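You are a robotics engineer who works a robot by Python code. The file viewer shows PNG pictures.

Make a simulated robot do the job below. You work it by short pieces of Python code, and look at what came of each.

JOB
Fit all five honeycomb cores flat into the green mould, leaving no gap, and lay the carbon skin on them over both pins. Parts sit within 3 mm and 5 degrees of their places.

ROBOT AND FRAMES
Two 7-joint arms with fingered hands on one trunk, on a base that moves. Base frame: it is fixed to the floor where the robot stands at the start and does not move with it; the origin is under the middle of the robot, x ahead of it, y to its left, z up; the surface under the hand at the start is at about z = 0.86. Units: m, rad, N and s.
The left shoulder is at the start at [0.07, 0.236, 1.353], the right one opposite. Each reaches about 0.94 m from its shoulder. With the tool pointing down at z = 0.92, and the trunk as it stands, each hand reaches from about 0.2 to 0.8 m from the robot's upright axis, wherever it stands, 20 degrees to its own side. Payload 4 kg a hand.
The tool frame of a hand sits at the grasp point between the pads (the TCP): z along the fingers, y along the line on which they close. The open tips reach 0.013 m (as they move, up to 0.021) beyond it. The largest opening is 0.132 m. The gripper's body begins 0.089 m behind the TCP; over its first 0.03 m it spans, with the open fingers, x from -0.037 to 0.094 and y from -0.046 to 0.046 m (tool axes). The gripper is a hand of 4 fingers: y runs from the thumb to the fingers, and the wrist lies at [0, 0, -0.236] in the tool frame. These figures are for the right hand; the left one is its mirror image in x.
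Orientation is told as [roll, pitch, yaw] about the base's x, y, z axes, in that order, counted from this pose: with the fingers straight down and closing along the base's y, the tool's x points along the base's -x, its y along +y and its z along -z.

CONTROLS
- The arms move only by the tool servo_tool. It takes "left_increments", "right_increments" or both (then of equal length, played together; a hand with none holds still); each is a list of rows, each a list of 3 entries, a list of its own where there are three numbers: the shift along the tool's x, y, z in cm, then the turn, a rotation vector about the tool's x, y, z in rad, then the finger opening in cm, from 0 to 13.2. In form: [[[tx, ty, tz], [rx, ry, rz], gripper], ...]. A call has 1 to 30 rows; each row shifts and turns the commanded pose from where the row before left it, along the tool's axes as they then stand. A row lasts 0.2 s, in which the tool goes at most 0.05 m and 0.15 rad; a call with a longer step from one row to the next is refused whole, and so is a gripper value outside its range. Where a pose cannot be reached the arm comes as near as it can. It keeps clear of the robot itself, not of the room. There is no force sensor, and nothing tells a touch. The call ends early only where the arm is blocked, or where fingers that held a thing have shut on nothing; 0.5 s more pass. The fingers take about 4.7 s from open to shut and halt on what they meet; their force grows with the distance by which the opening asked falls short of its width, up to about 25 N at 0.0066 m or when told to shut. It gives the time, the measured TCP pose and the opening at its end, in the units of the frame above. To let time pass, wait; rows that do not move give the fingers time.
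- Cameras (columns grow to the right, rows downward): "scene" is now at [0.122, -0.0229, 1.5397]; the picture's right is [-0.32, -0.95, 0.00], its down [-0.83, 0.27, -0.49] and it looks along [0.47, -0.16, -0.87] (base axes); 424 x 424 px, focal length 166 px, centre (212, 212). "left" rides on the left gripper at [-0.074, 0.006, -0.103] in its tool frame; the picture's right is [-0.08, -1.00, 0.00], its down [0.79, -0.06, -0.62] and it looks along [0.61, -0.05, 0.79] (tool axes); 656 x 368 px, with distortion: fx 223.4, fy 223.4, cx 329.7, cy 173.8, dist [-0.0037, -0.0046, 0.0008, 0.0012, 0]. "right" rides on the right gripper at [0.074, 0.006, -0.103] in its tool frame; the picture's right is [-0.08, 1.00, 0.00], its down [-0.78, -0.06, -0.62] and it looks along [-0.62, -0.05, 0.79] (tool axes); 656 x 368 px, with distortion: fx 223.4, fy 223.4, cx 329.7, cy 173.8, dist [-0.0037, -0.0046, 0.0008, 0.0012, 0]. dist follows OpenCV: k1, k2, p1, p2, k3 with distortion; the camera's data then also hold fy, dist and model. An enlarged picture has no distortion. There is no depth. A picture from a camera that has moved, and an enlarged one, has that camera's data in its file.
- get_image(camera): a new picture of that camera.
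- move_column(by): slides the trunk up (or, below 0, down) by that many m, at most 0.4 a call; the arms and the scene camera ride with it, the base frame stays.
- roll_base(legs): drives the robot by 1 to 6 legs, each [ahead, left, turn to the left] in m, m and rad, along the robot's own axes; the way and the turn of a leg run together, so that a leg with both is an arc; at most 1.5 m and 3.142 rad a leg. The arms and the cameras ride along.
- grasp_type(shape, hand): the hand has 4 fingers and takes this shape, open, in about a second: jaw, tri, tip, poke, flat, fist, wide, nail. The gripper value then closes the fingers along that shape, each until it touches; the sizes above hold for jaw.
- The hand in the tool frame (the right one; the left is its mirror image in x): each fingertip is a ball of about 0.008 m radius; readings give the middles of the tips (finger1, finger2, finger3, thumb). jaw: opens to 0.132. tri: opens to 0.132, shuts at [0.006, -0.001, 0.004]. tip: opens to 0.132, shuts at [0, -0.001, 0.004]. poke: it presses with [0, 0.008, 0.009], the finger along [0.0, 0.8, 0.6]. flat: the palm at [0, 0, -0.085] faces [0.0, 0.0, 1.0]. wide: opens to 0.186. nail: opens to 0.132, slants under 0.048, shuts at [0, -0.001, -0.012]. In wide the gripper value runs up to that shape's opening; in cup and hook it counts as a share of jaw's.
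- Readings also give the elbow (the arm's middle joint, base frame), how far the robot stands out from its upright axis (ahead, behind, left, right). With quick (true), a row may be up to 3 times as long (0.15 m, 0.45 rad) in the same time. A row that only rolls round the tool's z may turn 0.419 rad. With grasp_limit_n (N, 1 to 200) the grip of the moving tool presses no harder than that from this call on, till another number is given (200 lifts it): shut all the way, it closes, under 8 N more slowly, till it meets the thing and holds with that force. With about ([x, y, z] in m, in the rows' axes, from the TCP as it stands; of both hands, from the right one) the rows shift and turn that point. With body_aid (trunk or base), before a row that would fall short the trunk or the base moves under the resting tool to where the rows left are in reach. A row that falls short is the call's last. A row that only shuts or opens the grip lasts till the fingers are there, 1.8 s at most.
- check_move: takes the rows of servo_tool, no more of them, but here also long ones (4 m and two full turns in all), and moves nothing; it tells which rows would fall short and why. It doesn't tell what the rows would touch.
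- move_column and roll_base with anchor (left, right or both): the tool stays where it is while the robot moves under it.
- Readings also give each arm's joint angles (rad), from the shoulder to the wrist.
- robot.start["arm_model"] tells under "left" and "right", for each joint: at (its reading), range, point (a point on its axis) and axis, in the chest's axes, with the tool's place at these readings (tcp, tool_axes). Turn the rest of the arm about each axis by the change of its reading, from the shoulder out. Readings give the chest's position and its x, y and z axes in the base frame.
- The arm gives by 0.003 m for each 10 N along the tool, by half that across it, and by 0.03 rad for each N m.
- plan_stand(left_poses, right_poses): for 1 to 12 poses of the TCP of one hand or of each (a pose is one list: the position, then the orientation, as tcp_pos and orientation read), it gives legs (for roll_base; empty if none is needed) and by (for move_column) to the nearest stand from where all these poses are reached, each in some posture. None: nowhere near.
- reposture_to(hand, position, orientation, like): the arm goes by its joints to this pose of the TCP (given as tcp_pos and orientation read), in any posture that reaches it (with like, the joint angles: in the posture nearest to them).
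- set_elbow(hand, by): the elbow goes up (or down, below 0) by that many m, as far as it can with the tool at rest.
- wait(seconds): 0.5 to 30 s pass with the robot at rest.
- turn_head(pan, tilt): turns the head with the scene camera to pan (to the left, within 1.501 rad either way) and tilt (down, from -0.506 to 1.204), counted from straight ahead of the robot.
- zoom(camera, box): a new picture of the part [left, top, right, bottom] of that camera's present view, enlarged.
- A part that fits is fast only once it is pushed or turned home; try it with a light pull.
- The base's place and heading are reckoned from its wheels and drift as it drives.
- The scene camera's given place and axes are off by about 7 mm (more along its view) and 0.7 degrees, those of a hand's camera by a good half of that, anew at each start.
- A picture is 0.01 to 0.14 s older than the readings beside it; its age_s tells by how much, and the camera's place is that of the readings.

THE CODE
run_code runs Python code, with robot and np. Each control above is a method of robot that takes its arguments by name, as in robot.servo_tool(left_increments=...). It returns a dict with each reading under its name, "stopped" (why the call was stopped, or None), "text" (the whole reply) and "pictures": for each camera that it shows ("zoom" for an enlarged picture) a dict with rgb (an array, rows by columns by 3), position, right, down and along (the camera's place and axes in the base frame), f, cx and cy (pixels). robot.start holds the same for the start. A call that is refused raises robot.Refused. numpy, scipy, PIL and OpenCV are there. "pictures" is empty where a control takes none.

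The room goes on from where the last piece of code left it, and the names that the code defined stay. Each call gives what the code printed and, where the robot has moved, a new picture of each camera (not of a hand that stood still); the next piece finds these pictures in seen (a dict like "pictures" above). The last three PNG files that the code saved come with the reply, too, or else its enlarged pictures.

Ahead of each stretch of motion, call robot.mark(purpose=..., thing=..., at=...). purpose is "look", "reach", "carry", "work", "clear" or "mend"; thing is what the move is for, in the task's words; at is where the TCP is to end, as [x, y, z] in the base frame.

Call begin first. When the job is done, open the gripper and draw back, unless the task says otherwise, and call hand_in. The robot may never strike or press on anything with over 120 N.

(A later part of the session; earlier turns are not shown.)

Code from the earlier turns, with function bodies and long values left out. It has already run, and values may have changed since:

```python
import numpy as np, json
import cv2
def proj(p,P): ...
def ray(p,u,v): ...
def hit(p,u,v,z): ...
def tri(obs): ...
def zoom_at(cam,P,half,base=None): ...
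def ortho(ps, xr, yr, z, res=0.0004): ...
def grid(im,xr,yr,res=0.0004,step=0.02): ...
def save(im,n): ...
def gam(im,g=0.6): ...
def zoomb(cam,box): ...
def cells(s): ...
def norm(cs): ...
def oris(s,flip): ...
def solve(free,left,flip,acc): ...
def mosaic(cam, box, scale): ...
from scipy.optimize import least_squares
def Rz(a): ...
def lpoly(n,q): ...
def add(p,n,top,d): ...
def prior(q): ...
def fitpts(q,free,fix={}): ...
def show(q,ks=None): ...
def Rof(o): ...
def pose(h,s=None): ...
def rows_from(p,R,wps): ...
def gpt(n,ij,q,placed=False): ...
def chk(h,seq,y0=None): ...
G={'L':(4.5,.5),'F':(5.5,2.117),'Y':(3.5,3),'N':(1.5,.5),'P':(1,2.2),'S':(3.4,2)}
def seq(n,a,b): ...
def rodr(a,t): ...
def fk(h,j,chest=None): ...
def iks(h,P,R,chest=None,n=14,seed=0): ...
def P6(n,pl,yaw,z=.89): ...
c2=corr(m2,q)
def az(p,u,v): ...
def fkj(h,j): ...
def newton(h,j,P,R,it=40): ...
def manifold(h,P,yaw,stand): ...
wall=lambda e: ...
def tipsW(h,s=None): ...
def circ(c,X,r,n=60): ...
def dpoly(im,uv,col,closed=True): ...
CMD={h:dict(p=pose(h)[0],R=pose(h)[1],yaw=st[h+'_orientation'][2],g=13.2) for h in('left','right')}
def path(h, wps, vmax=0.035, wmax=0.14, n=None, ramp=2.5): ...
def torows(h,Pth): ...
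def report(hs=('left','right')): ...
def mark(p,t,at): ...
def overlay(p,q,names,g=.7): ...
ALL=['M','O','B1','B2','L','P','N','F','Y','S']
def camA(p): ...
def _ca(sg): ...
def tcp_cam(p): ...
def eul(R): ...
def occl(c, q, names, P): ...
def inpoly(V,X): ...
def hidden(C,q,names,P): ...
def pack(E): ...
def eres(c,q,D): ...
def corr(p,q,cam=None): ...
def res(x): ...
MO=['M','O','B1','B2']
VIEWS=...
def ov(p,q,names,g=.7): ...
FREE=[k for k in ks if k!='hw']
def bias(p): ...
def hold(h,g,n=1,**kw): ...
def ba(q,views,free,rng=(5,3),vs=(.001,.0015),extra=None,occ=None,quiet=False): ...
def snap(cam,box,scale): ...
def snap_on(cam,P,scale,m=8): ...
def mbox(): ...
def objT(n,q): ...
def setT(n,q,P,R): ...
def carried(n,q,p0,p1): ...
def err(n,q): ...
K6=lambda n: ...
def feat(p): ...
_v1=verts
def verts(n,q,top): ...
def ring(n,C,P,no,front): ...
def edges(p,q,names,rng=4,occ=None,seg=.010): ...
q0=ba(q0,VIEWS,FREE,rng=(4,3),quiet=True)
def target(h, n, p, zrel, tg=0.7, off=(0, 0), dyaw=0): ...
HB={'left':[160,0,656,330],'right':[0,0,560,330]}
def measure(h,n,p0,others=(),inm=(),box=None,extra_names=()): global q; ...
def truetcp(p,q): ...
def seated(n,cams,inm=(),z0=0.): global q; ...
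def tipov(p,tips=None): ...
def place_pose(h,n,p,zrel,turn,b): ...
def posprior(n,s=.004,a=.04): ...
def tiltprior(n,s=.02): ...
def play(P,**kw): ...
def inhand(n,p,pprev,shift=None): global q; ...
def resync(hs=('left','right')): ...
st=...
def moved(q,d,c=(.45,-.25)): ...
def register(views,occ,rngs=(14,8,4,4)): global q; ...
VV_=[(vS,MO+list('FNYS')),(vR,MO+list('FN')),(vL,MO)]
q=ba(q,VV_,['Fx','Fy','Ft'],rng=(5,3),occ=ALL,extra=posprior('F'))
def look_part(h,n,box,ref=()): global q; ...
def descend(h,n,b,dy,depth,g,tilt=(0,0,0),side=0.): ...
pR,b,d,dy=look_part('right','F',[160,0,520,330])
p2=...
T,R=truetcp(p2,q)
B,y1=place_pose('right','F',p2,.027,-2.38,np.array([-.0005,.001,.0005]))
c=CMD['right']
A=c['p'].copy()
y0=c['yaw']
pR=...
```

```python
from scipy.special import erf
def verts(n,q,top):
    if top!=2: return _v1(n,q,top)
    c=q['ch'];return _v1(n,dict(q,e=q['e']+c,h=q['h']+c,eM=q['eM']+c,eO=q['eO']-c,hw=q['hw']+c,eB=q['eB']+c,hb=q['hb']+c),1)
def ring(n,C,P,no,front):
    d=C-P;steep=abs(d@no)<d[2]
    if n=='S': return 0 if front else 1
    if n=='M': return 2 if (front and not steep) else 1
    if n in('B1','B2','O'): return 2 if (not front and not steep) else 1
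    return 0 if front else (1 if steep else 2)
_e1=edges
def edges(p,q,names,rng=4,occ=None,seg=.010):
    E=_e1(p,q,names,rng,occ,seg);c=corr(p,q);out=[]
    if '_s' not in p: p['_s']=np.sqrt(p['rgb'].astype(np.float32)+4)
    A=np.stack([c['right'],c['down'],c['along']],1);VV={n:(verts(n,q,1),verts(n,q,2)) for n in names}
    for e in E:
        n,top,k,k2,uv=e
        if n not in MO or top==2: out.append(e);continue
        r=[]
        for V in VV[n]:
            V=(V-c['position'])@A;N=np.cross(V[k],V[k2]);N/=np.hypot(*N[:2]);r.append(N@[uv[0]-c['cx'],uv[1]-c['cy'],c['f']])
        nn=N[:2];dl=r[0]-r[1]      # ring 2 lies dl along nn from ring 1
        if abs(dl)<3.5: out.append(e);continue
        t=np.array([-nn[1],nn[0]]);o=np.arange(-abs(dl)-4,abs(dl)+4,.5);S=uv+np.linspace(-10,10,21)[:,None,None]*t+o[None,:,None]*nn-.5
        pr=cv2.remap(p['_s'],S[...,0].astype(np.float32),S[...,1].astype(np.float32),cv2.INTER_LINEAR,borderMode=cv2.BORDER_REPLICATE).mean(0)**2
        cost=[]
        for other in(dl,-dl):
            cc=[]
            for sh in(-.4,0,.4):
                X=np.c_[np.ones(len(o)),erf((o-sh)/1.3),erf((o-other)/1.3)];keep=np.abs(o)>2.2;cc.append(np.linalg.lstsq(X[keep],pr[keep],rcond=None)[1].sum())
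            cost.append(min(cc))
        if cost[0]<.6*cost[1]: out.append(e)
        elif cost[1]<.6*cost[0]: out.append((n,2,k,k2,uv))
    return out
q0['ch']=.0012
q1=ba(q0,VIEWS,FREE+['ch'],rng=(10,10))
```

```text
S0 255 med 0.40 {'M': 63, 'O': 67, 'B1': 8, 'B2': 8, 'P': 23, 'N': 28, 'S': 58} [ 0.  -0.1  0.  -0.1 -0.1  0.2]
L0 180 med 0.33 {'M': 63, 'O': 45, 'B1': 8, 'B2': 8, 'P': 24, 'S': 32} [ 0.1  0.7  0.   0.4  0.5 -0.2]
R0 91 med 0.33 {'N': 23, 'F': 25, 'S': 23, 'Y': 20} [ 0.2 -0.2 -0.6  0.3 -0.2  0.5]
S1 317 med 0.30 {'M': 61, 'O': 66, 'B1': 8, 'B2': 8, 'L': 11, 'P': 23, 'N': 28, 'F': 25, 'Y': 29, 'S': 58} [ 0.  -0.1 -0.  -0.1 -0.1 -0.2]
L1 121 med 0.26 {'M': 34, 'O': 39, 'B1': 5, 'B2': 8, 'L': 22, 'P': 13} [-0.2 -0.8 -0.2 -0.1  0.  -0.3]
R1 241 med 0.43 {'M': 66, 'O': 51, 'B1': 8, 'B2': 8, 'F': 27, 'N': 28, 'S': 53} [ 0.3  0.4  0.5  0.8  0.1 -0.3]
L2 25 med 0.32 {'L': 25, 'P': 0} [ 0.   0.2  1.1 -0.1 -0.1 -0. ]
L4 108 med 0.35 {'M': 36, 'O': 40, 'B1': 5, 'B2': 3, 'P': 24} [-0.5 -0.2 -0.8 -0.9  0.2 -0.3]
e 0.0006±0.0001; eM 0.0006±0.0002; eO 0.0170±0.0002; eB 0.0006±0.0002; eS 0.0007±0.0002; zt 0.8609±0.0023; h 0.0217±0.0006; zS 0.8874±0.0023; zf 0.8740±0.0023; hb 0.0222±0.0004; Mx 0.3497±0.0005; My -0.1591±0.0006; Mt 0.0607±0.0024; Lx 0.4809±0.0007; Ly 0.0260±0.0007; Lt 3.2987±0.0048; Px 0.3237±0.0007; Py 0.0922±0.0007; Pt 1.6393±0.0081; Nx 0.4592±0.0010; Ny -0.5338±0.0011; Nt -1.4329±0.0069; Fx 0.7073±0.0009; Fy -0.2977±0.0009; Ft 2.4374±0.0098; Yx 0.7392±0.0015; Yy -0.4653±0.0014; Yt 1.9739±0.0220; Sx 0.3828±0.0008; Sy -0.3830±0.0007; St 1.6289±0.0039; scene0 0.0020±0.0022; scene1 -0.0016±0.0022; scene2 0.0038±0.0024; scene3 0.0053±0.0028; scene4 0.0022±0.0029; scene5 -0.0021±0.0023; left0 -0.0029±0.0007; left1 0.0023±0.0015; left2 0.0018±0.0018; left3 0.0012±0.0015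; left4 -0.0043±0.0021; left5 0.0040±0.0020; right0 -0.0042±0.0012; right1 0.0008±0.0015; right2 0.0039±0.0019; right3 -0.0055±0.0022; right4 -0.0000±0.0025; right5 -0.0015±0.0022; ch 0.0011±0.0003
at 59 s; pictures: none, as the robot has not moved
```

```python
def ba(q,views,free,rng=(5,3),vs=(.001,.0015),extra=None,occ=None,quiet=False):
    q=dict(q);vk=[p['id']+'_%d'%i for p,_ in views for i in range(6)]
    for k in vk:q.setdefault(k,0.)
    ks=list(free)+vk;sg=np.tile([vs[0]]*3+[vs[1]]*3,len(views))
    for r in rng:
        E=[]
        for p,ns in views:
            r1=r if p['cam']!='scene' else min(r,4);r2=r1 if p['cam']=='scene' else max(r,9)
            E.append(edges(p,q,[n for n in ns if n in MO],r2,occ or ns)+edges(p,q,[n for n in ns if n not in MO],r1,occ or ns))
        D=[pack(e) for e in E];sc=max(.7,r/4)
        def parts(x):
            qq=dict(q,**dict(zip(ks,x)));return qq,[eres(corr(p,qq),qq,d) for (p,_),d in zip(views,D)]
        def res(x):
            qq,rr=parts(x);r=np.concatenate(rr)/sc;r=np.sign(r)*np.sqrt(2*np.log1p(r*r/2))*.7
            return np.r_[r,prior(qq),x[len(free):]/sg,extra(qq) if extra else []]
        s=least_squares(res,[q[k] for k in ks],x_scale=.001,max_nfev=20,ftol=1e-5)
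        q,rr=parts(s.x)
    for (p,_),e,r in zip(views,E,rr):
        p['_E']=e
        if not quiet: print(p['id'],len(r),'med %.2f'%(np.median(np.abs(r)) if len(r) else -1),'out',int((np.abs(r)>2).sum()),{n:sum(x[0]==n for x in e) for n in _},np.round([1e3*q[p['id']+'_%d'%i] for i in range(6)],1))
    sd=np.sqrt(np.diag(np.linalg.pinv(s.jac.T@s.jac)))
    if not quiet and free: print('; '.join('%s %.4f±%.4f'%(k,q[k],e) for k,e in zip(free,sd)))
    return q
q1=ba(q1,VIEWS,FREE+['ch'],rng=(3,3))
qsave=dict(q)
qm=moved(q1,np.array([-.0014,-.0002,-.0021]))
q=dict(q,**{k:qm[k] for k in FREE+['ch'] if k[0] not in 'LPF'})
qF={k:q.pop(k) for k in K6('F')};q.update(Fx=qm['Fx'],Fy=qm['Fy'],Ft=qm['Ft'])
for v,_ in VV_:
    for i in range(6): q[v['id']+'_%d'%i]=0.
register(VV_,ALL,(4,4));q.update(qF)
vL=snap_on('left',mbox(),6);occ=MO+list('LPF')
q=ba(q,[(pR,MO),(vL,MO)],[],rng=(12,6,3),vs=(.0015,.002),occ=occ)
q=ba(q,[(pR,MO+['F']),(vL,MO+['F'])],K6('F'),rng=(10,5,3),extra=tiltprior('F'),occ=occ);err('F',q)
q=ba(q,[(vL,MO+['L','P']),(pR,MO+['L','P'])],K6('L')+K6('P'),rng=(3,3),extra=lambda qq:[qq[k]/.001 for k in('La','Lb','Pa','Pb')],occ=occ);err('L',q);err('P',q)
save(ov(pR,q,MO+['F']),'a.png')
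```

```text
S0 255 med 0.39 out 29 {'M': 63, 'O': 66, 'B1': 8, 'B2': 8, 'P': 24, 'N': 28, 'S': 58} [ 0.2 -0.1  0.  -0.1  0.   0.1]
L0 177 med 0.28 out 0 {'M': 61, 'O': 47, 'B1': 8, 'B2': 8, 'P': 25, 'S': 28} [ 0.3  0.6  0.2  1.1  0.8 -0.2]
R0 90 med 0.19 out 7 {'N': 24, 'F': 24, 'S': 23, 'Y': 19} [ 0.1 -0.2 -0.8 -0.  -0.8  1.1]
S1 317 med 0.33 out 16 {'M': 61, 'O': 66, 'B1': 8, 'B2': 8, 'L': 11, 'P': 24, 'N': 28, 'F': 24, 'Y': 29, 'S': 58} [-0.1 -0.1 -0.  -0.1 -0.3 -0. ]
L1 121 med 0.18 out 0 {'M': 34, 'O': 39, 'B1': 5, 'B2': 8, 'L': 21, 'P': 14} [-0.2 -0.9 -0.4 -0.3  0.1 -0.5]
R1 237 med 0.20 out 19 {'M': 66, 'O': 48, 'B1': 8, 'B2': 8, 'F': 26, 'N': 28, 'S': 53} [ 0.4  0.5  0.7  0.2  0.2 -0.8]
L2 25 med 0.16 out 0 {'L': 25, 'P': 0} [-0.1  0.2  1.3 -0.  -0.2 -0. ]
L4 106 med 0.19 out 2 {'M': 34, 'O': 40, 'B1': 5, 'B2': 3, 'P': 24} [-0.5  0.  -0.8 -1.4  0.8 -0.2]
e 0.0005±0.0000; eM 0.0006±0.0001; eO 0.0171±0.0001; eB 0.0005±0.0001; eS 0.0008±0.0001; zt 0.8615±0.0022; h 0.0215±0.0002; zS 0.8882±0.0022; zf 0.8747±0.0022; hb 0.0220±0.0001; Mx 0.3495±0.0005; My -0.1589±0.0005; Mt 0.0595±0.0019; Lx 0.4810±0.0005; Ly 0.0257±0.0005; Lt 3.2971±0.0025; Px 0.3237±0.0006; Py 0.0922±0.0005; Pt 1.6382±0.0031; Nx 0.4597±0.0009; Ny -0.5335±0.0006; Nt -1.4320±0.0028; Fx 0.7075±0.0006; Fy -0.2979±0.0007; Ft 2.4387±0.0037; Yx 0.7398±0.0009; Yy -0.4653±0.0009; Yt 1.9740±0.0071; Sx 0.3829±0.0007; Sy -0.3828±0.0005; St 1.6297±0.0022; scene0 0.0022±0.0013; scene1 -0.0011±0.0015; scene2 0.0036±0.0021; scene3 0.0063±0.0016; scene4 0.0018±0.0018; scene5 -0.0023±0.0019; left0 -0.0027±0.0006; left1 0.0029±0.0014; left2 0.0013±0.0017; left3 0.0016±0.0010; left4 -0.0052±0.0015; left5 0.0047±0.0017; right0 -0.0050±0.0009; right1 -0.0001±0.0014; right2 0.0037±0.0018; right3 -0.0082±0.0013; right4 0.0014±0.0018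; right5 -0.0015±0.0018; ch 0.0012±0.0001
frame shift [ 0.0001 -0.0001  0.0001] med 0.6178843899439554 510
R37 45 med 0.22 out 1 {'M': 14, 'O': 24, 'B1': 5, 'B2': 2} [ 1.8  1.6 -0.6 -0.4  2.3 -0.3]
L39 101 med 0.22 out 4 {'M': 44, 'O': 48, 'B1': 8, 'B2': 1} [-0.1 -1.2 -1.3 -0.3  0.3 -1.9]
R37 66 med 0.30 out 4 {'M': 13, 'O': 24, 'B1': 5, 'B2': 2, 'F': 22} [ 1.6  1.6 -0.9  0.   0.9 -0.3]
L39 109 med 0.22 out 5 {'M': 44, 'O': 48, 'B1': 8, 'B2': 2, 'F': 7} [-0.3 -1.  -1.  -0.5 -0.3 -1.6]
Fx 0.3365±0.0001; Fy -0.2202±0.0002; Fz 0.9023±0.0002; Fa -0.0088±0.0046; Fb 0.0137±0.0087; Ft 0.0598±0.0022
F off (mm, mould axes) [-0.35 -0.37 27.62] yaw 0.0024 tilt -0.0088 0.0137 bottom corners z [26.6 26.9 27.3 27.8 28.2 27.9 28.4 28.1 27.7 27.5]
L39 132 med 0.22 out 5 {'M': 44, 'O': 48, 'B1': 8, 'B2': 2, 'L': 16, 'P': 14} [-0.5 -0.7 -1.  -1.  -0.7 -1.2]
R37 65 med 0.14 out 5 {'M': 14, 'O': 24, 'B1': 5, 'B2': 2, 'L': 14, 'P': 6} [ 1.6  1.7 -0.9 -0.3  0.9 -0.6]
Lx 0.3949±0.0001; Ly -0.1861±0.0002; Lz 0.8756±0.0001; La 0.0002±0.0010; Lb -0.0000±0.0010; Lt 0.0517±0.0030; Px 0.3437±0.0002; Py -0.0836±0.0002; Pz 0.8753±0.0001; Pa 0.0000±0.0010; Pb -0.0001±0.0010; Pt 0.0631±0.0041
L off (mm, mould axes) [-0.06  0.25  0.9 ] yaw -0.0058 tilt 0.0002 -0.0000 bottom corners z [0.9 0.9 0.9 0.9 0.9 0.9]
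P off (mm, mould axes) [-0.3   0.59  0.57] yaw 0.0056 tilt 0.0000 -0.0001 bottom corners z [0.6 0.6 0.6 0.6 0.6 0.6]
at 59 s; pictures: a.png
```

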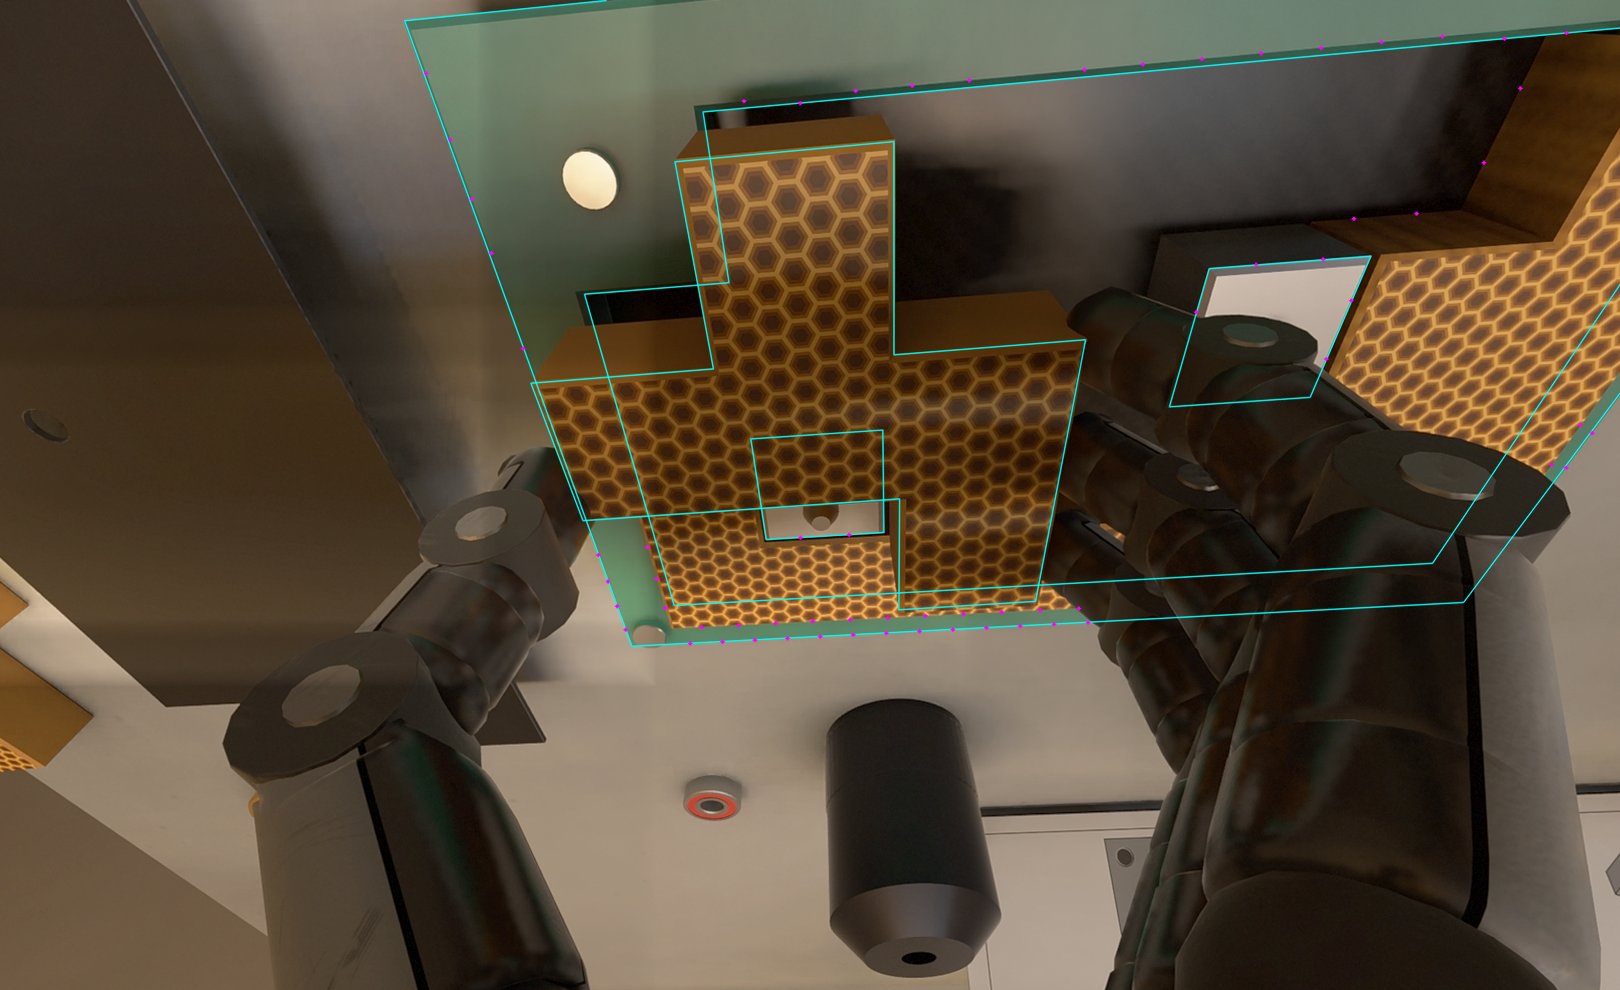

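```python
w1=target('right','F',pR,.025,tg=.3);w=target('right','F',pR,.0058,tg=.3)
mark('carry','F-shaped honeycomb core',w[0])
play({'right':path('right',[w1,w],vmax=.004,ramp=2)})
pR=measure('right','F',pR,['left'],inm=['L','P']);d,dt=err('F',q)
if (verts('F',q,0)[:,2]-q['zf']).max()<.0095 and np.abs(d[:2]).max()<.0015:
    mark('clear','F-shaped honeycomb core',CMD['right']['p'])
    hold('right',9.6)
    pR=seated('F',[('right',),'left'],inm=['L','P'],z0=.0007)
```

```text
t 61.2 stopped None chest [0.09, -0.0008, 1.4038]
right tcp [0.3494, -0.2164, 0.9025] cmd [ 0.3485 -0.2166  0.9006] ori [0.002, 0.0, 0.056] yawcmd 0.053 w 0.0812 
  j [1.229, 0.885, -2.021, 2.335, -1.162, -0.644, 1.309] elbow [0.3778, -0.4864, 1.3101] wall 0.292 
  tips [[0.0229, 0.0481, 0.0044], [0.0006, 0.0485, 0.005], [-0.0229, 0.0477, 0.0052], [-0.0003, -0.054, 0.0028]]
R40 63 med 0.27 out 2 {'M': 12, 'O': 23, 'B1': 4, 'B2': 2, 'F': 22} [ 1.1  1.5 -1.5  0.1  1.3 -0.5]
L41 108 med 0.22 out 5 {'M': 43, 'O': 51, 'B1': 8, 'B2': 1, 'F': 5} [-0.2 -1.2 -1.1 -0.   0.1 -1.5]
Fx 0.3381±0.0002; Fy -0.2204±0.0001; Fz 0.8806±0.0002; Fa -0.0131±0.0050; Fb 0.0049±0.0084; Ft 0.0625±0.0026
F off (mm, mould axes) [ 1.19 -0.68  5.87] yaw 0.0051 tilt -0.0131 0.0049 bottom corners z [5.1 5.4 5.6 6.4 6.5 6.1 6.3 5.9 5.8 5.4]
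true tcp [ 0.3488 -0.2161  0.9021] minus cmd [0.0003 0.0005 0.0016]
F off (mm, mould axes) [ 1.19 -0.68  5.87] yaw 0.0051 tilt -0.0131 0.0049 bottom corners z [5.1 5.4 5.6 6.4 6.5 6.1 6.3 5.9 5.8 5.4]
t 62.7 stopped None chest [0.09, -0.0008, 1.4038]
right tcp [0.3494, -0.2163, 0.9026] cmd [ 0.3485 -0.2166  0.9006] ori [0.002, 0.0, 0.056] yawcmd 0.053 w 0.0962 
  j [1.229, 0.885, -2.019, 2.337, -1.162, -0.644, 1.309] elbow [0.3778, -0.4864, 1.3101] wall 0.292 
  tips [[0.0228, 0.0557, 0.0055], [-0.0001, 0.0565, 0.0059], [-0.0226, 0.0564, 0.0056], [-0.0008, -0.0577, 0.0033]]
R42 65 med 0.19 out 3 {'M': 12, 'O': 25, 'B1': 4, 'B2': 2, 'F': 22} [ 1.1  1.6 -1.6 -0.1  1.  -0.5]
L43 104 med 0.23 out 5 {'M': 42, 'O': 50, 'B1': 8, 'B2': 2, 'F': 2} [-0.3 -1.1 -1.1 -0.3 -0.1 -1.5]
Fx 0.3373±0.0002; Fy -0.2200±0.0001; Fz 0.8755±0.0002; Fa -0.0009±0.0046; Fb 0.0033±0.0080; Ft 0.0556±0.0022
F off (mm, mould axes) [ 0.49 -0.27  0.8 ] yaw -0.0018 tilt -0.0009 0.0033 bottom corners z [0.6 0.6 0.7 0.8 0.9 0.9 1.  0.9 0.8 0.8]
at 63 s; pictures: scene, right, a.png, b.png
```

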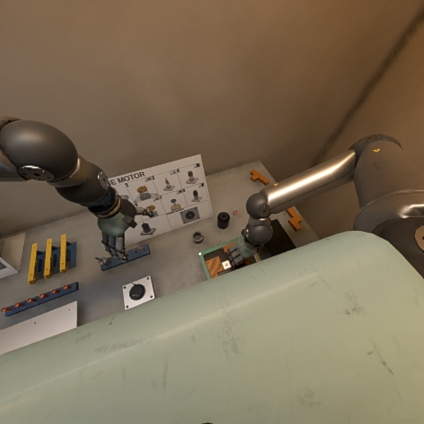

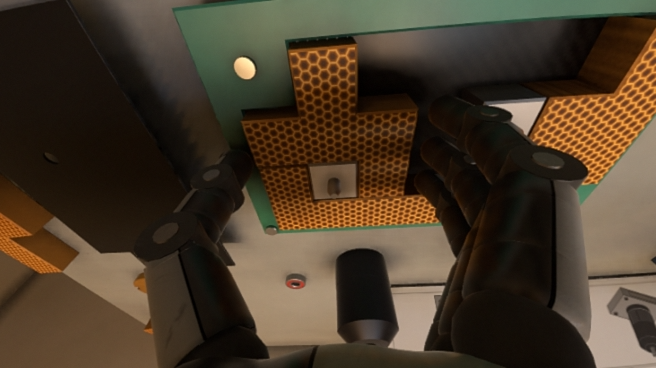

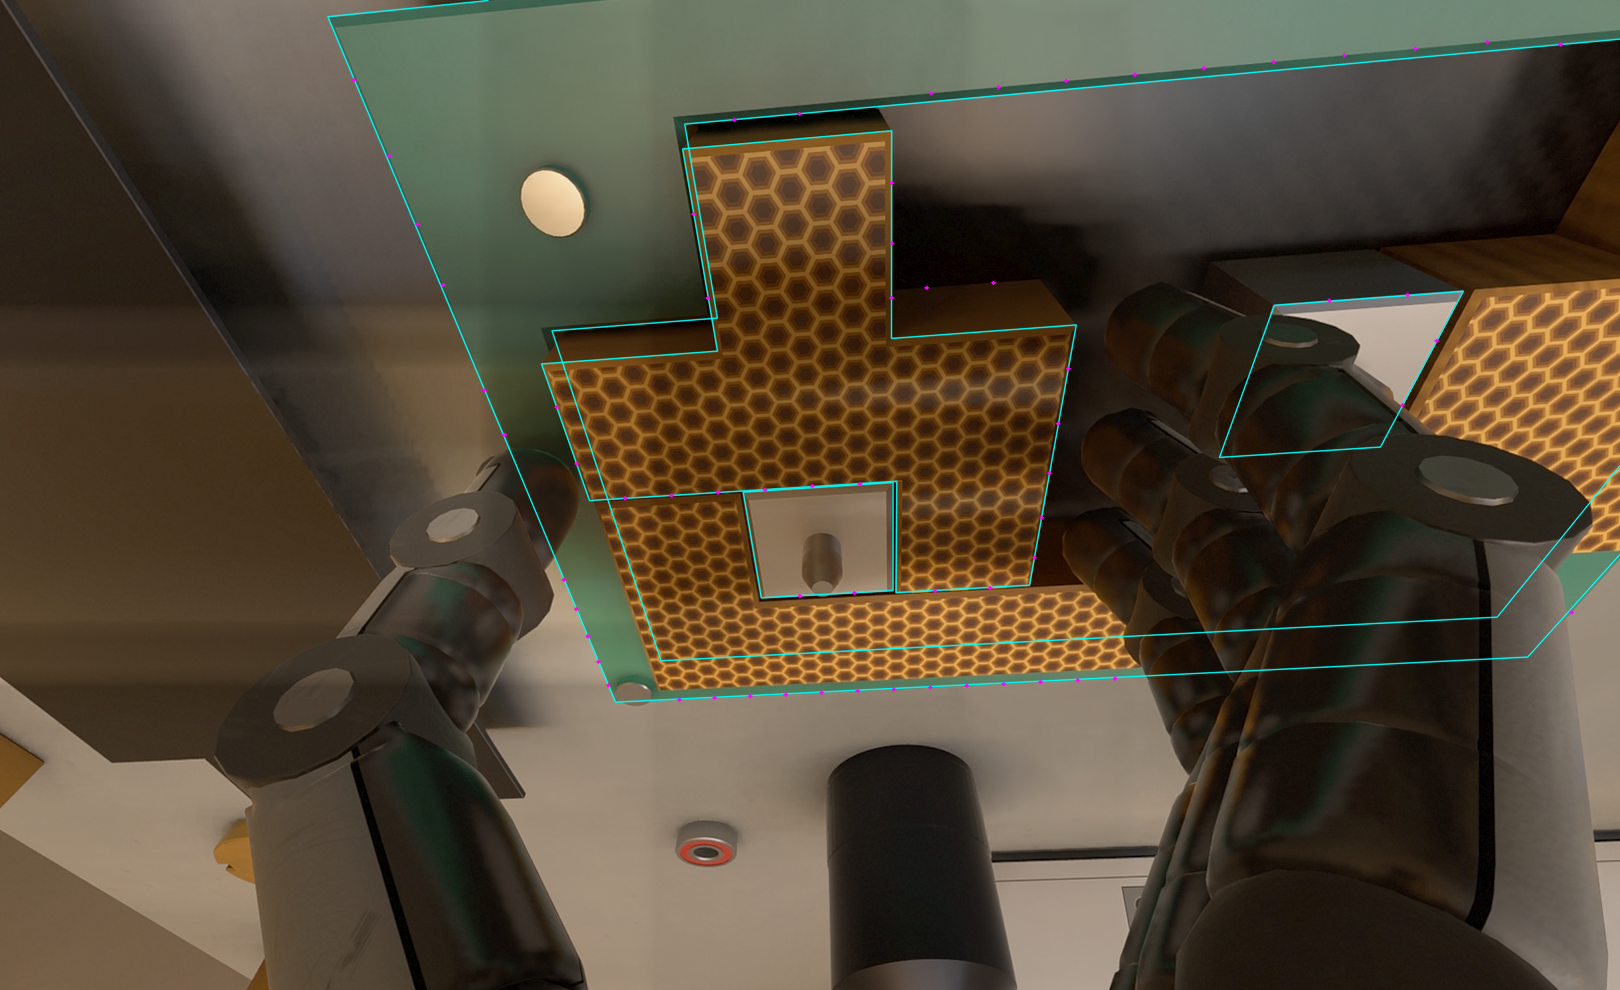

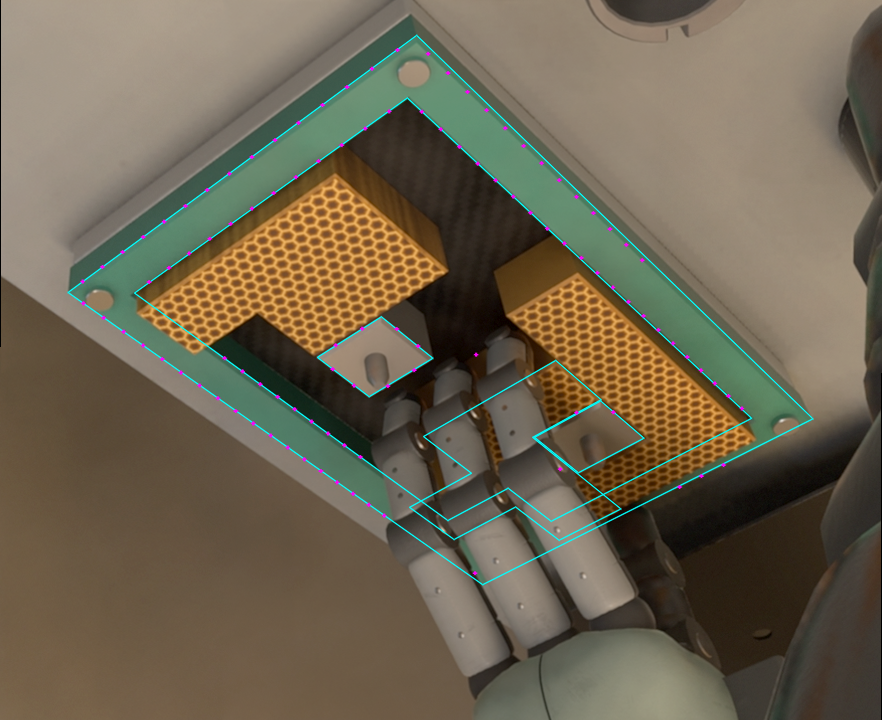

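```python
m5=mosaic('scene',[90,130,300,290],4);save(gam(m5['rgb'],.7),'a.png')
np.set_printoptions(precision=2)
for stand in[(.15,-.16,.05),(.17,-.16,.05),(.19,-.16,.05),(.16,-.19,.05)]:
  for z in(.88,.96):
    o=sorted(manifold('right',[*gpt('Y',G['Y'],q),z],203.1,stand),key=lambda a:a[1][4]);print(stand,z,len(o),[ (round(float(j[4]),2),round(float(j[6]),2)) for e,j in o[::2]])
np.set_printoptions(precision=4)
```

```text
(0.15, -0.16, 0.05) 0.88 8 [(-1.08, -2.98), (-1.03, -2.93), (-0.91, -2.82), (-0.77, -2.71)]
(0.15, -0.16, 0.05) 0.96 10 [(-1.33, -2.97), (-1.22, -2.91), (-1.16, -2.87), (-1.04, -2.79), (-0.89, -2.7)]
(0.17, -0.16, 0.05) 0.88 9 [(-1.13, -2.98), (-1.02, -2.89), (-0.96, -2.84), (-0.84, -2.74), (-0.69, -2.63)]
(0.17, -0.16, 0.05) 0.96 12 [(-1.43, -2.98), (-1.33, -2.93), (-1.22, -2.87), (-1.16, -2.83), (-1.04, -2.76), (-0.9, -2.67)]
(0.19, -0.16, 0.05) 0.88 10 [(-1.18, -2.98), (-1.07, -2.9), (-1.02, -2.86), (-0.9, -2.77), (-0.76, -2.67)]
(0.19, -0.16, 0.05) 0.96 12 [(-1.44, -2.93), (-1.33, -2.88), (-1.22, -2.83), (-1.17, -2.8), (-1.04, -2.73), (-0.9, -2.65)]
(0.16, -0.19, 0.05) 0.88 9 [(-1.15, -2.94), (-1.04, -2.85), (-0.98, -2.81), (-0.85, -2.7), (-0.7, -2.59)]
(0.16, -0.19, 0.05) 0.96 12 [(-1.4, -2.92), (-1.29, -2.86), (-1.17, -2.79), (-1.11, -2.75), (-0.97, -2.67), (-0.82, -2.58)]
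at 63 s; pictures: a.png
```

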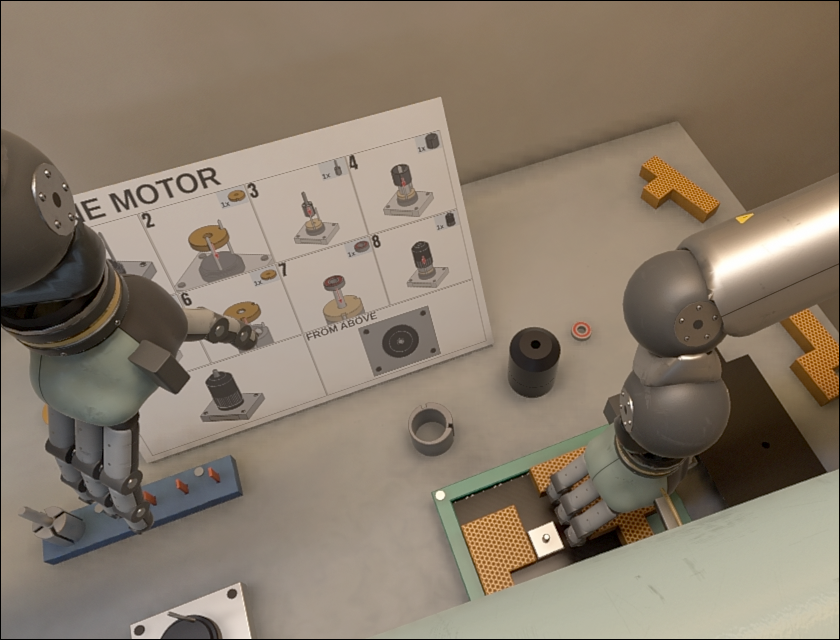

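```python
top=tri([(c2,484,325),(corr(m5,q),441,97)]);print('board top',top)
c=CMD['right'];A=c['p'].copy();SH=np.array([.085,-.175,0]);B=np.r_[gpt('Y',G['Y'],q),.97]-SH;y1=q['Yt']+np.pi/2
mark('reach','Y-shaped honeycomb core',B+SH)
Pth=path('right',[(A+[0,0,.026],c['yaw']+.01,9.7),([.47,-.285,1.0],1.75,8.6),(B,y1,7.4)],vmax=.02,wmax=.149);print(len(Pth))
if play({'right':Pth}) and top[0][0]>.685:
    st=robot.roll_base(legs=[[0,-.085,0],[.085,-.09,0]]);print(st['stopped'],st['robot x, y, heading']);resync();report()
```

```text
board top (array([ 0.7275, -0.1489,  1.1274]), [array([ 0.4, -0.1]), array([-0.7,  0.2])])
28
t 68.6 stopped None chest [0.0931, -0.0005, 1.4016]
right tcp [0.6493, -0.2927, 0.9713] cmd [ 0.6489 -0.2929  0.97  ] ori [-0.003, -0.003, -2.736] yawcmd 3.543 w 0.0757 
  j [1.63, 0.716, -2.058, 1.513, -1.126, 0.072, -2.745] elbow [0.437, -0.442, 1.404] wall 0.359 
  tips [[0.0238, 0.0452, 0.0051], [0.0004, 0.0452, 0.0044], [-0.023, 0.0446, 0.0054], [0.0001, -0.0469, 0.0043]]
None [0.1702, -0.1755, 0.001]
t 71.2 stopped None chest [0.1779, -0.1728, 1.4023]
left tcp [0.5495, -0.0433, 1.1214] cmd [ 0.5495 -0.0433  1.1214] ori [0.005, -0.005, 0.78] yawcmd 0.780 w 0.1314 
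  j [2.011, 0.574, -1.941, 2.344, -1.236, 0.175, -0.628] elbow [0.5241, 0.2253, 1.5234] wall 0.986 
  tips [[-0.0229, 0.0745, 0.0053], [0.0001, 0.0739, 0.0055], [0.0226, 0.0743, 0.0052], [0.0002, -0.0765, 0.0034]]
right tcp [0.7332, -0.4666, 0.9701] cmd [ 0.7332 -0.4666  0.9701] ori [-0.002, -0.004, -2.739] yawcmd 3.544 w 0.0757 
  j [1.632, 0.717, -2.058, 1.517, -1.126, 0.07, -2.744] elbow [0.5201, -0.6163, 1.4059] wall 0.247 
  tips [[0.0238, 0.0452, 0.0051], [0.0004, 0.0452, 0.0044], [-0.023, 0.0446, 0.0054], [0.0001, -0.0469, 0.0043]]
at 71 s; pictures: scene, right, left
```

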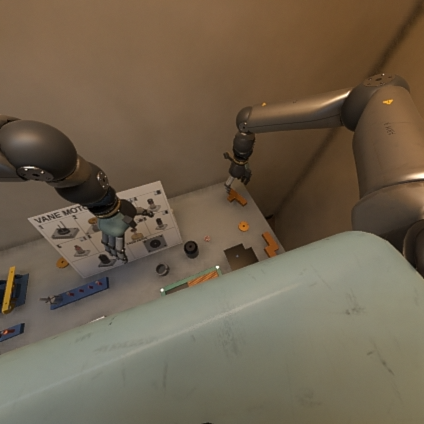

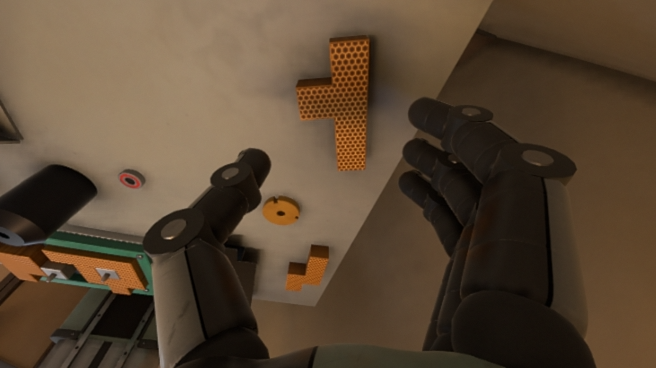

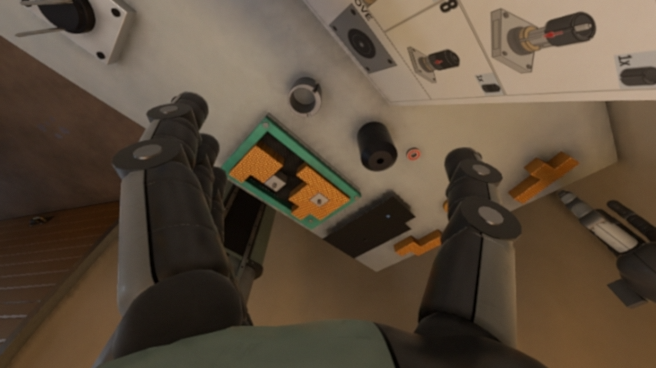

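```python
vS=snap('scene',[150,175,290,300],6);vR=snap('right',[200,10,450,310],3);vL=snap('left',[210,100,590,280],4)
VV_=[(vS,list('NYS')),(vR,list('YN')),(vL,MO+['S'])]
register(VV_,ALL)
q=ba(q,VV_,['Yx','Yy','Yt'],rng=(8,4,3),occ=ALL,extra=posprior('Y'))
T,R=truetcp(vR,q);b=T-CMD['right']['p'];dy=(eul(R)[2]-q['Yt']+np.pi/4)%(np.pi/2)-np.pi/4;print(b,dy)
assert np.abs(b).max()<.005 and abs(dy)<.03
c=CMD['right'];B=np.r_[gpt('Y',G['Y'],q),q['zt']+q['h']-.001]-b+.0012*c['R'][:,1]
mark('reach','Y-shaped honeycomb core',B)
if play({'right':path('right',[(B+[0,0,.03],c['yaw']-dy,7.3),(B,c['yaw']-dy,7.1)],vmax=.02)}):
    pR,b,d,dy=look_part('right','Y',[160,0,520,330],['N'])
    if abs(d[0])<.003 and abs(d[1])<.004 and -.004<d[2]<0.0005:
        hold('right',0,grasp_limit_n=12)
        p2=snap('right',[160,0,520,330],3);inhand('Y',p2,pR);save(ov(p2,q,['Y']),'a.png')
```

```text
frame shift [-0.0028  0.0031 -0.0021] med 0.388674231113762 307
S44 79 med 0.20 out 6 {'N': 24, 'Y': 27, 'S': 28} [ 0.5 -0.5 -1.1  0.4  0.6  0.1]
R45 60 med 0.18 out 0 {'Y': 30, 'N': 30} [ 1.6 -0.3 -0.7  0.   0.3 -0.4]
L46 151 med 0.27 out 8 {'M': 44, 'O': 35, 'B1': 8, 'B2': 4, 'S': 60} [-0.   0.5 -0.6 -1.   0.8  0.9]
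Yx 0.7338±0.0004; Yy -0.4635±0.0003; Yt 1.9729±0.0022
[ 0.0003  0.0003 -0.0009] 0.0019086025369343673
t 73.1 stopped None chest [0.1756, -0.1722, 1.4023]
right tcp [0.7297, -0.4652, 0.8841] cmd [ 0.7299 -0.4667  0.8829] ori [0.0, -0.004, -2.739] yawcmd 3.542 w 0.0715 
  j [1.461, 0.646, -2.091, 1.367, -0.979, 0.026, -2.796] elbow [0.5289, -0.5965, 1.3558] wall 0.268 
  tips [[0.0232, 0.0432, 0.0052], [0.001, 0.0427, 0.0051], [-0.0229, 0.043, 0.0048], [0.0003, -0.045, 0.0045]]
R47 42 med 0.13 out 0 {'Y': 28, 'N': 14} [ 0.2 -0.2 -0.4 -0.6  1.2  1.7]
true [ 0.7289 -0.4644  0.883 ] bias [-0.001   0.0023  0.0001] eul [-0.0034 -0.0038 -2.7372] grip point in tool frame [ 0.0004  0.0012 -0.    ] dyaw 0.0023
t 74.5 stopped None chest [0.1756, -0.1722, 1.4023]
right tcp [0.7298, -0.4652, 0.8843] cmd [ 0.7299 -0.4667  0.8829] ori [0.0, -0.002, -2.739] yawcmd 3.542 w 0.0543 
  j [1.461, 0.648, -2.091, 1.367, -0.979, 0.026, -2.796] elbow [0.5299, -0.5978, 1.3555] wall 0.268 
  tips [[0.0231, 0.0352, 0.0055], [0.0008, 0.035, 0.0051], [-0.0226, 0.0349, 0.0046], [-0.0006, -0.0374, 0.0034]]
inhand 29 0.24161257544161013 [ 0.7322 -0.461   1.9821]
at 75 s; pictures: scene, right, a.png
```

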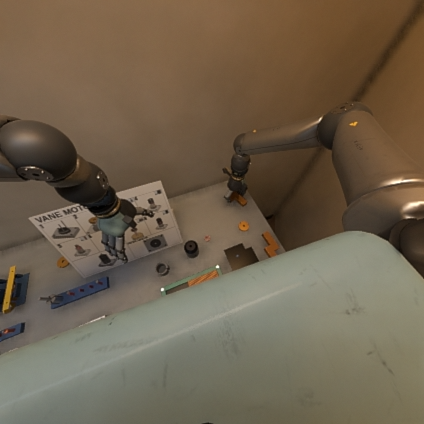

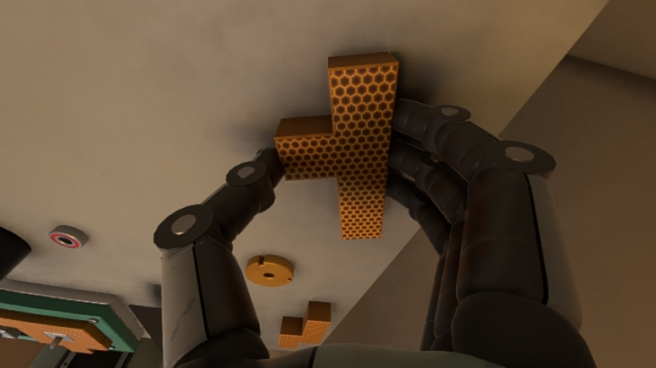

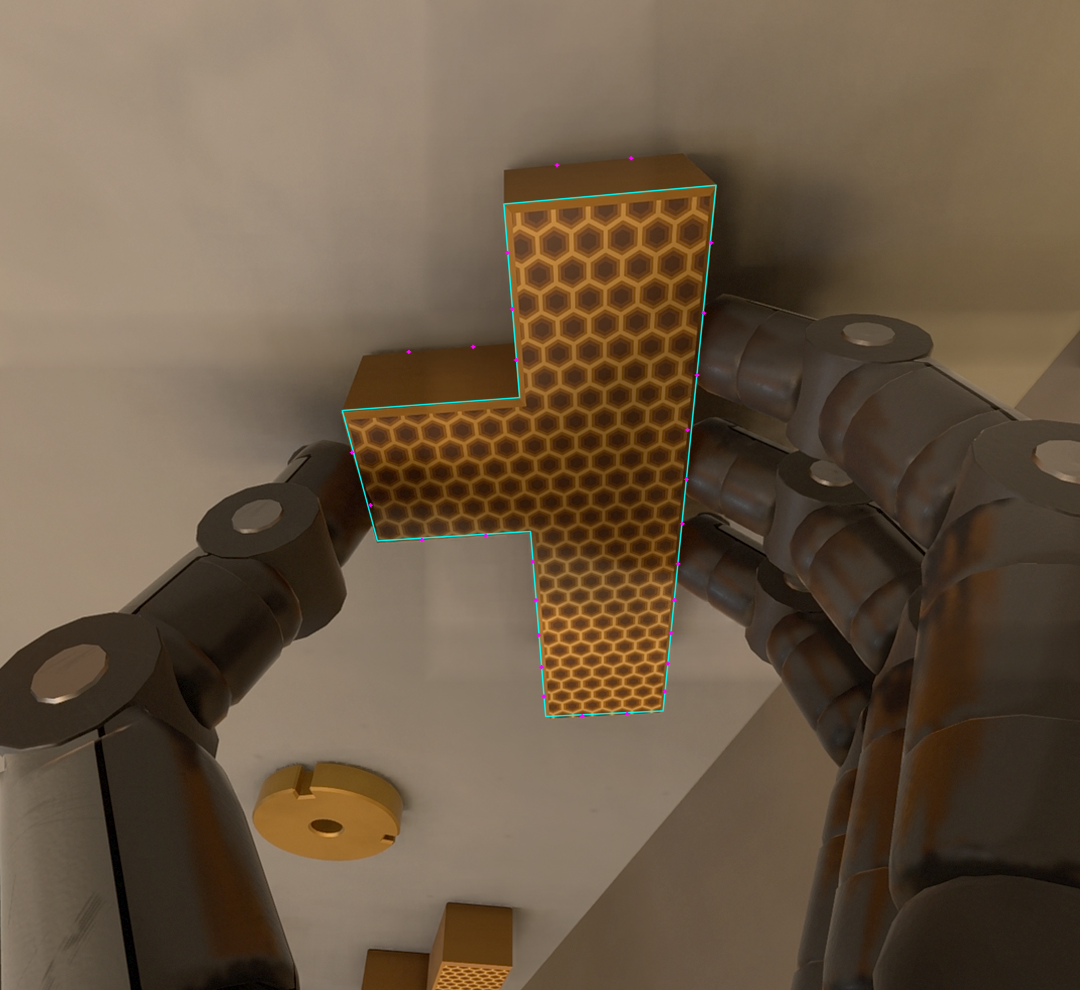

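```python
T,R=truetcp(p2,q);P_,R_=objT('Y',q);INH=(R.T@(P_-T),R.T@R_)
c=CMD['right'];mark('carry','Y-shaped honeycomb core',np.r_[gpt('Y',G['Y'],q,1),.902])
if play({'right':path('right',[(c['p']+[0,0,.03],c['yaw']-.02,0),(c['p']+[-.03,0,.105],c['yaw']-.3,0)],vmax=.025)}):
    st=robot.roll_base(legs=[[-.13,.175,0]]);print(st['stopped'],st['robot x, y, heading']);resync();report()
```

```text
t 76.4 stopped None chest [0.1757, -0.1721, 1.4023]
right tcp [0.6999, -0.4648, 0.9889] cmd [ 0.6999 -0.4667  0.9879] ori [0.0, -0.002, -3.037] yawcmd 3.242 w 0.0544 
  j [1.63, 0.812, -1.979, 1.676, -1.204, 0.003, -2.393] elbow [0.4998, -0.6413, 1.4071] wall 0.215 
  tips [[0.0231, 0.0338, 0.0048], [-0.0004, 0.0338, 0.0053], [-0.0226, 0.0349, 0.0046], [-0.0006, -0.0374, 0.0034]]
None [0.0477, 0.0024, -0.007]
t 78.6 stopped None chest [0.0513, 0.0015, 1.4034]
left tcp [0.4233, 0.1307, 1.121] cmd [0.4233 0.1307 1.121 ] ori [0.003, -0.004, 0.777] yawcmd 0.777 w 0.1314 
  j [2.011, 0.576, -1.941, 2.34, -1.236, 0.175, -0.632] elbow [0.4006, 0.4003, 1.5255] wall 1.080 
  tips [[-0.0229, 0.0745, 0.0053], [0.0001, 0.0739, 0.0055], [0.0226, 0.0743, 0.0052], [0.0002, -0.0765, 0.0034]]
right tcp [0.5743, -0.2945, 0.99] cmd [ 0.5743 -0.2945  0.99  ] ori [0.003, 0.002, -3.039] yawcmd 3.244 w 0.0544 
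  j [1.63, 0.815, -1.979, 1.679, -1.201, -0.002, -2.393] elbow [0.3722, -0.4703, 1.4061] wall 0.303 
  tips [[0.0231, 0.0338, 0.0048], [-0.0004, 0.0338, 0.0053], [-0.0226, 0.0349, 0.0046], [-0.0006, -0.0374, 0.0034]]
at 79 s; pictures: scene, right, left
```

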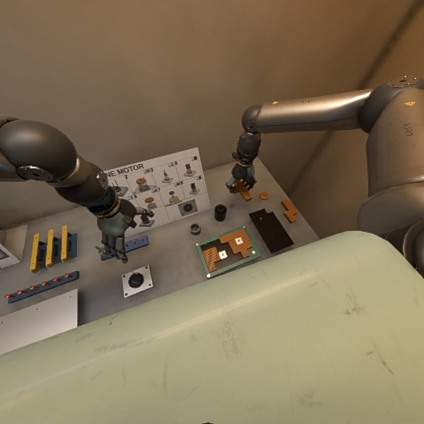

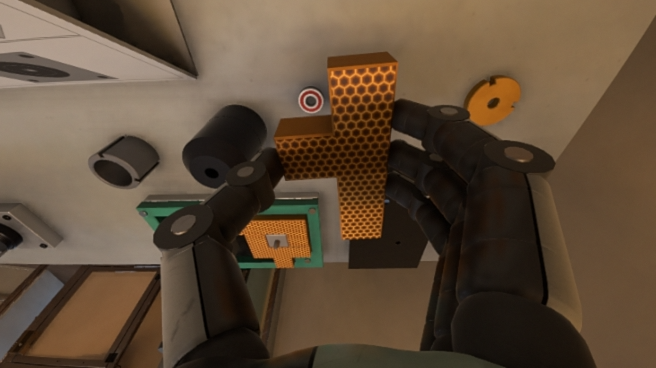

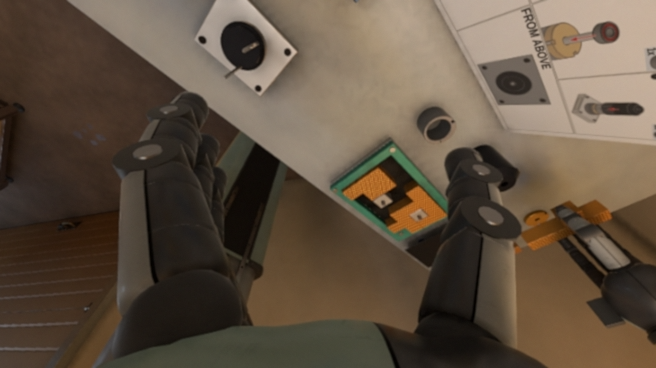

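```python
vS=snap('scene',[185,190,305,285],6);vR=snap('right',[120,30,460,290],3);vL=snap_on('left',mbox(),5)
OC=[n for n in ALL if n!='Y']
VV_=[(vS,MO+list('NS')),(vR,MO+['S']),(vL,MO)]
register(VV_,OC)
q=ba(q,VV_,[],rng=(5,3),occ=OC)
T,R=truetcp(vR,q);setT('Y',q,T+R@INH[0],R@INH[1])
q=ba(q,[(vR,MO+['S','Y'])],K6('Y'),rng=(8,4,3),occ=ALL,extra=tiltprior('Y'))
b=truetcp(vR,q)[0]-CMD['right']['p'];print(b)
B,y1=place_pose('right','Y',vR,.027,-1.6,b+[0,0,.0005]);print(B,y1)
assert np.linalg.norm(B-[.32,-.155,.923])<.015 and abs(y1-1.62)<.05
c=CMD['right'];A=c['p'].copy();y0=c['yaw']
mark('carry','Y-shaped honeycomb core',B)
if play({'right':path('right',[([.42,-.235,.982],y0*.4+y1*.6,0),(B+[.003,-.002,.018],y1+.03,0),(B,y1,0)],vmax=.026)}):
    pR=measure('right','Y',vR,['left','scene'],inm=['L','P','F'])
```

```text
frame shift [ 0.0038 -0.005  -0.0054] med 0.7487008985388698 395
S49 180 med 0.47 out 6 {'M': 19, 'O': 63, 'B1': 8, 'B2': 8, 'N': 26, 'S': 56} [-0.3 -0.2  1.8  1.1 -0.2 -0.5]
R50 102 med 0.46 out 16 {'M': 28, 'O': 29, 'B1': 1, 'B2': 4, 'S': 40} [ 0.9  0.1 -0.7 -2.2  0.1 -0.8]
L51 113 med 0.22 out 3 {'M': 44, 'O': 60, 'B1': 7, 'B2': 2} [ 0.4  0.3  0.1 -0.6 -0.5 -2.2]
R50 131 med 0.29 out 18 {'M': 28, 'O': 29, 'B1': 1, 'B2': 4, 'S': 40, 'Y': 29} [ 0.9  0.1 -0.7 -2.2  0.1 -0.8]
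Yx 0.5794±0.0003; Yy -0.2909±0.0003; Yz 0.9696±0.0004; Ya -0.0001±0.0076; Yb -0.0067±0.0047; Yt 1.6794±0.0017
[0.0007 0.001  0.0006]
[ 0.3171 -0.1581  0.9216] 1.6147103846793485
t 82.1 stopped None chest [0.0508, 0.0, 1.4035]
right tcp [0.3168, -0.1595, 0.9203] cmd [ 0.3171 -0.1581  0.9216] ori [0.0, 0.002, 1.616] yawcmd 1.615 w 0.0544 
  j [1.321, 0.621, -2.035, 2.332, -1.25, -0.565, 0.045] elbow [0.4016, -0.417, 1.3191] wall 0.364 
  tips [[0.0231, 0.0338, 0.0048], [-0.0004, 0.0338, 0.0053], [-0.0221, 0.034, 0.0047], [-0.0006, -0.0374, 0.0034]]
R52 61 med 0.32 out 0 {'M': 5, 'O': 26, 'B1': 2, 'B2': 0, 'Y': 28} [ 0.4 -0.3 -0.3 -0.3 -0.9 -2.2]
L53 111 med 0.24 out 12 {'M': 33, 'O': 47, 'B1': 6, 'B2': 1, 'Y': 24} [ 1.2 -1.3  0.3 -0.9 -0.9 -0.7]
S54 60 med 0.66 out 6 {'M': 16, 'O': 34, 'B1': 1, 'B2': 0, 'Y': 9} [ 0.3  0.4  1.   0.  -0.6 -0.2]
Yx 0.3195±0.0001; Yy -0.1634±0.0002; Yz 0.8998±0.0002; Ya -0.0098±0.0033; Yb -0.0008±0.0067; Yt 0.0490±0.0015
Y off (mm, mould axes) [-0.65 -1.68 25.09] yaw -0.0010 tilt -0.0098 -0.0008 bottom corners z [24.4 24.9 25.  25.2 25.2 25.5 25.5 24.3]
true tcp [ 0.3172 -0.1588  0.9209] minus cmd [ 0.     -0.0007 -0.0007]
at 82 s; pictures: scene, right, a.png, b.png, c.png
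```

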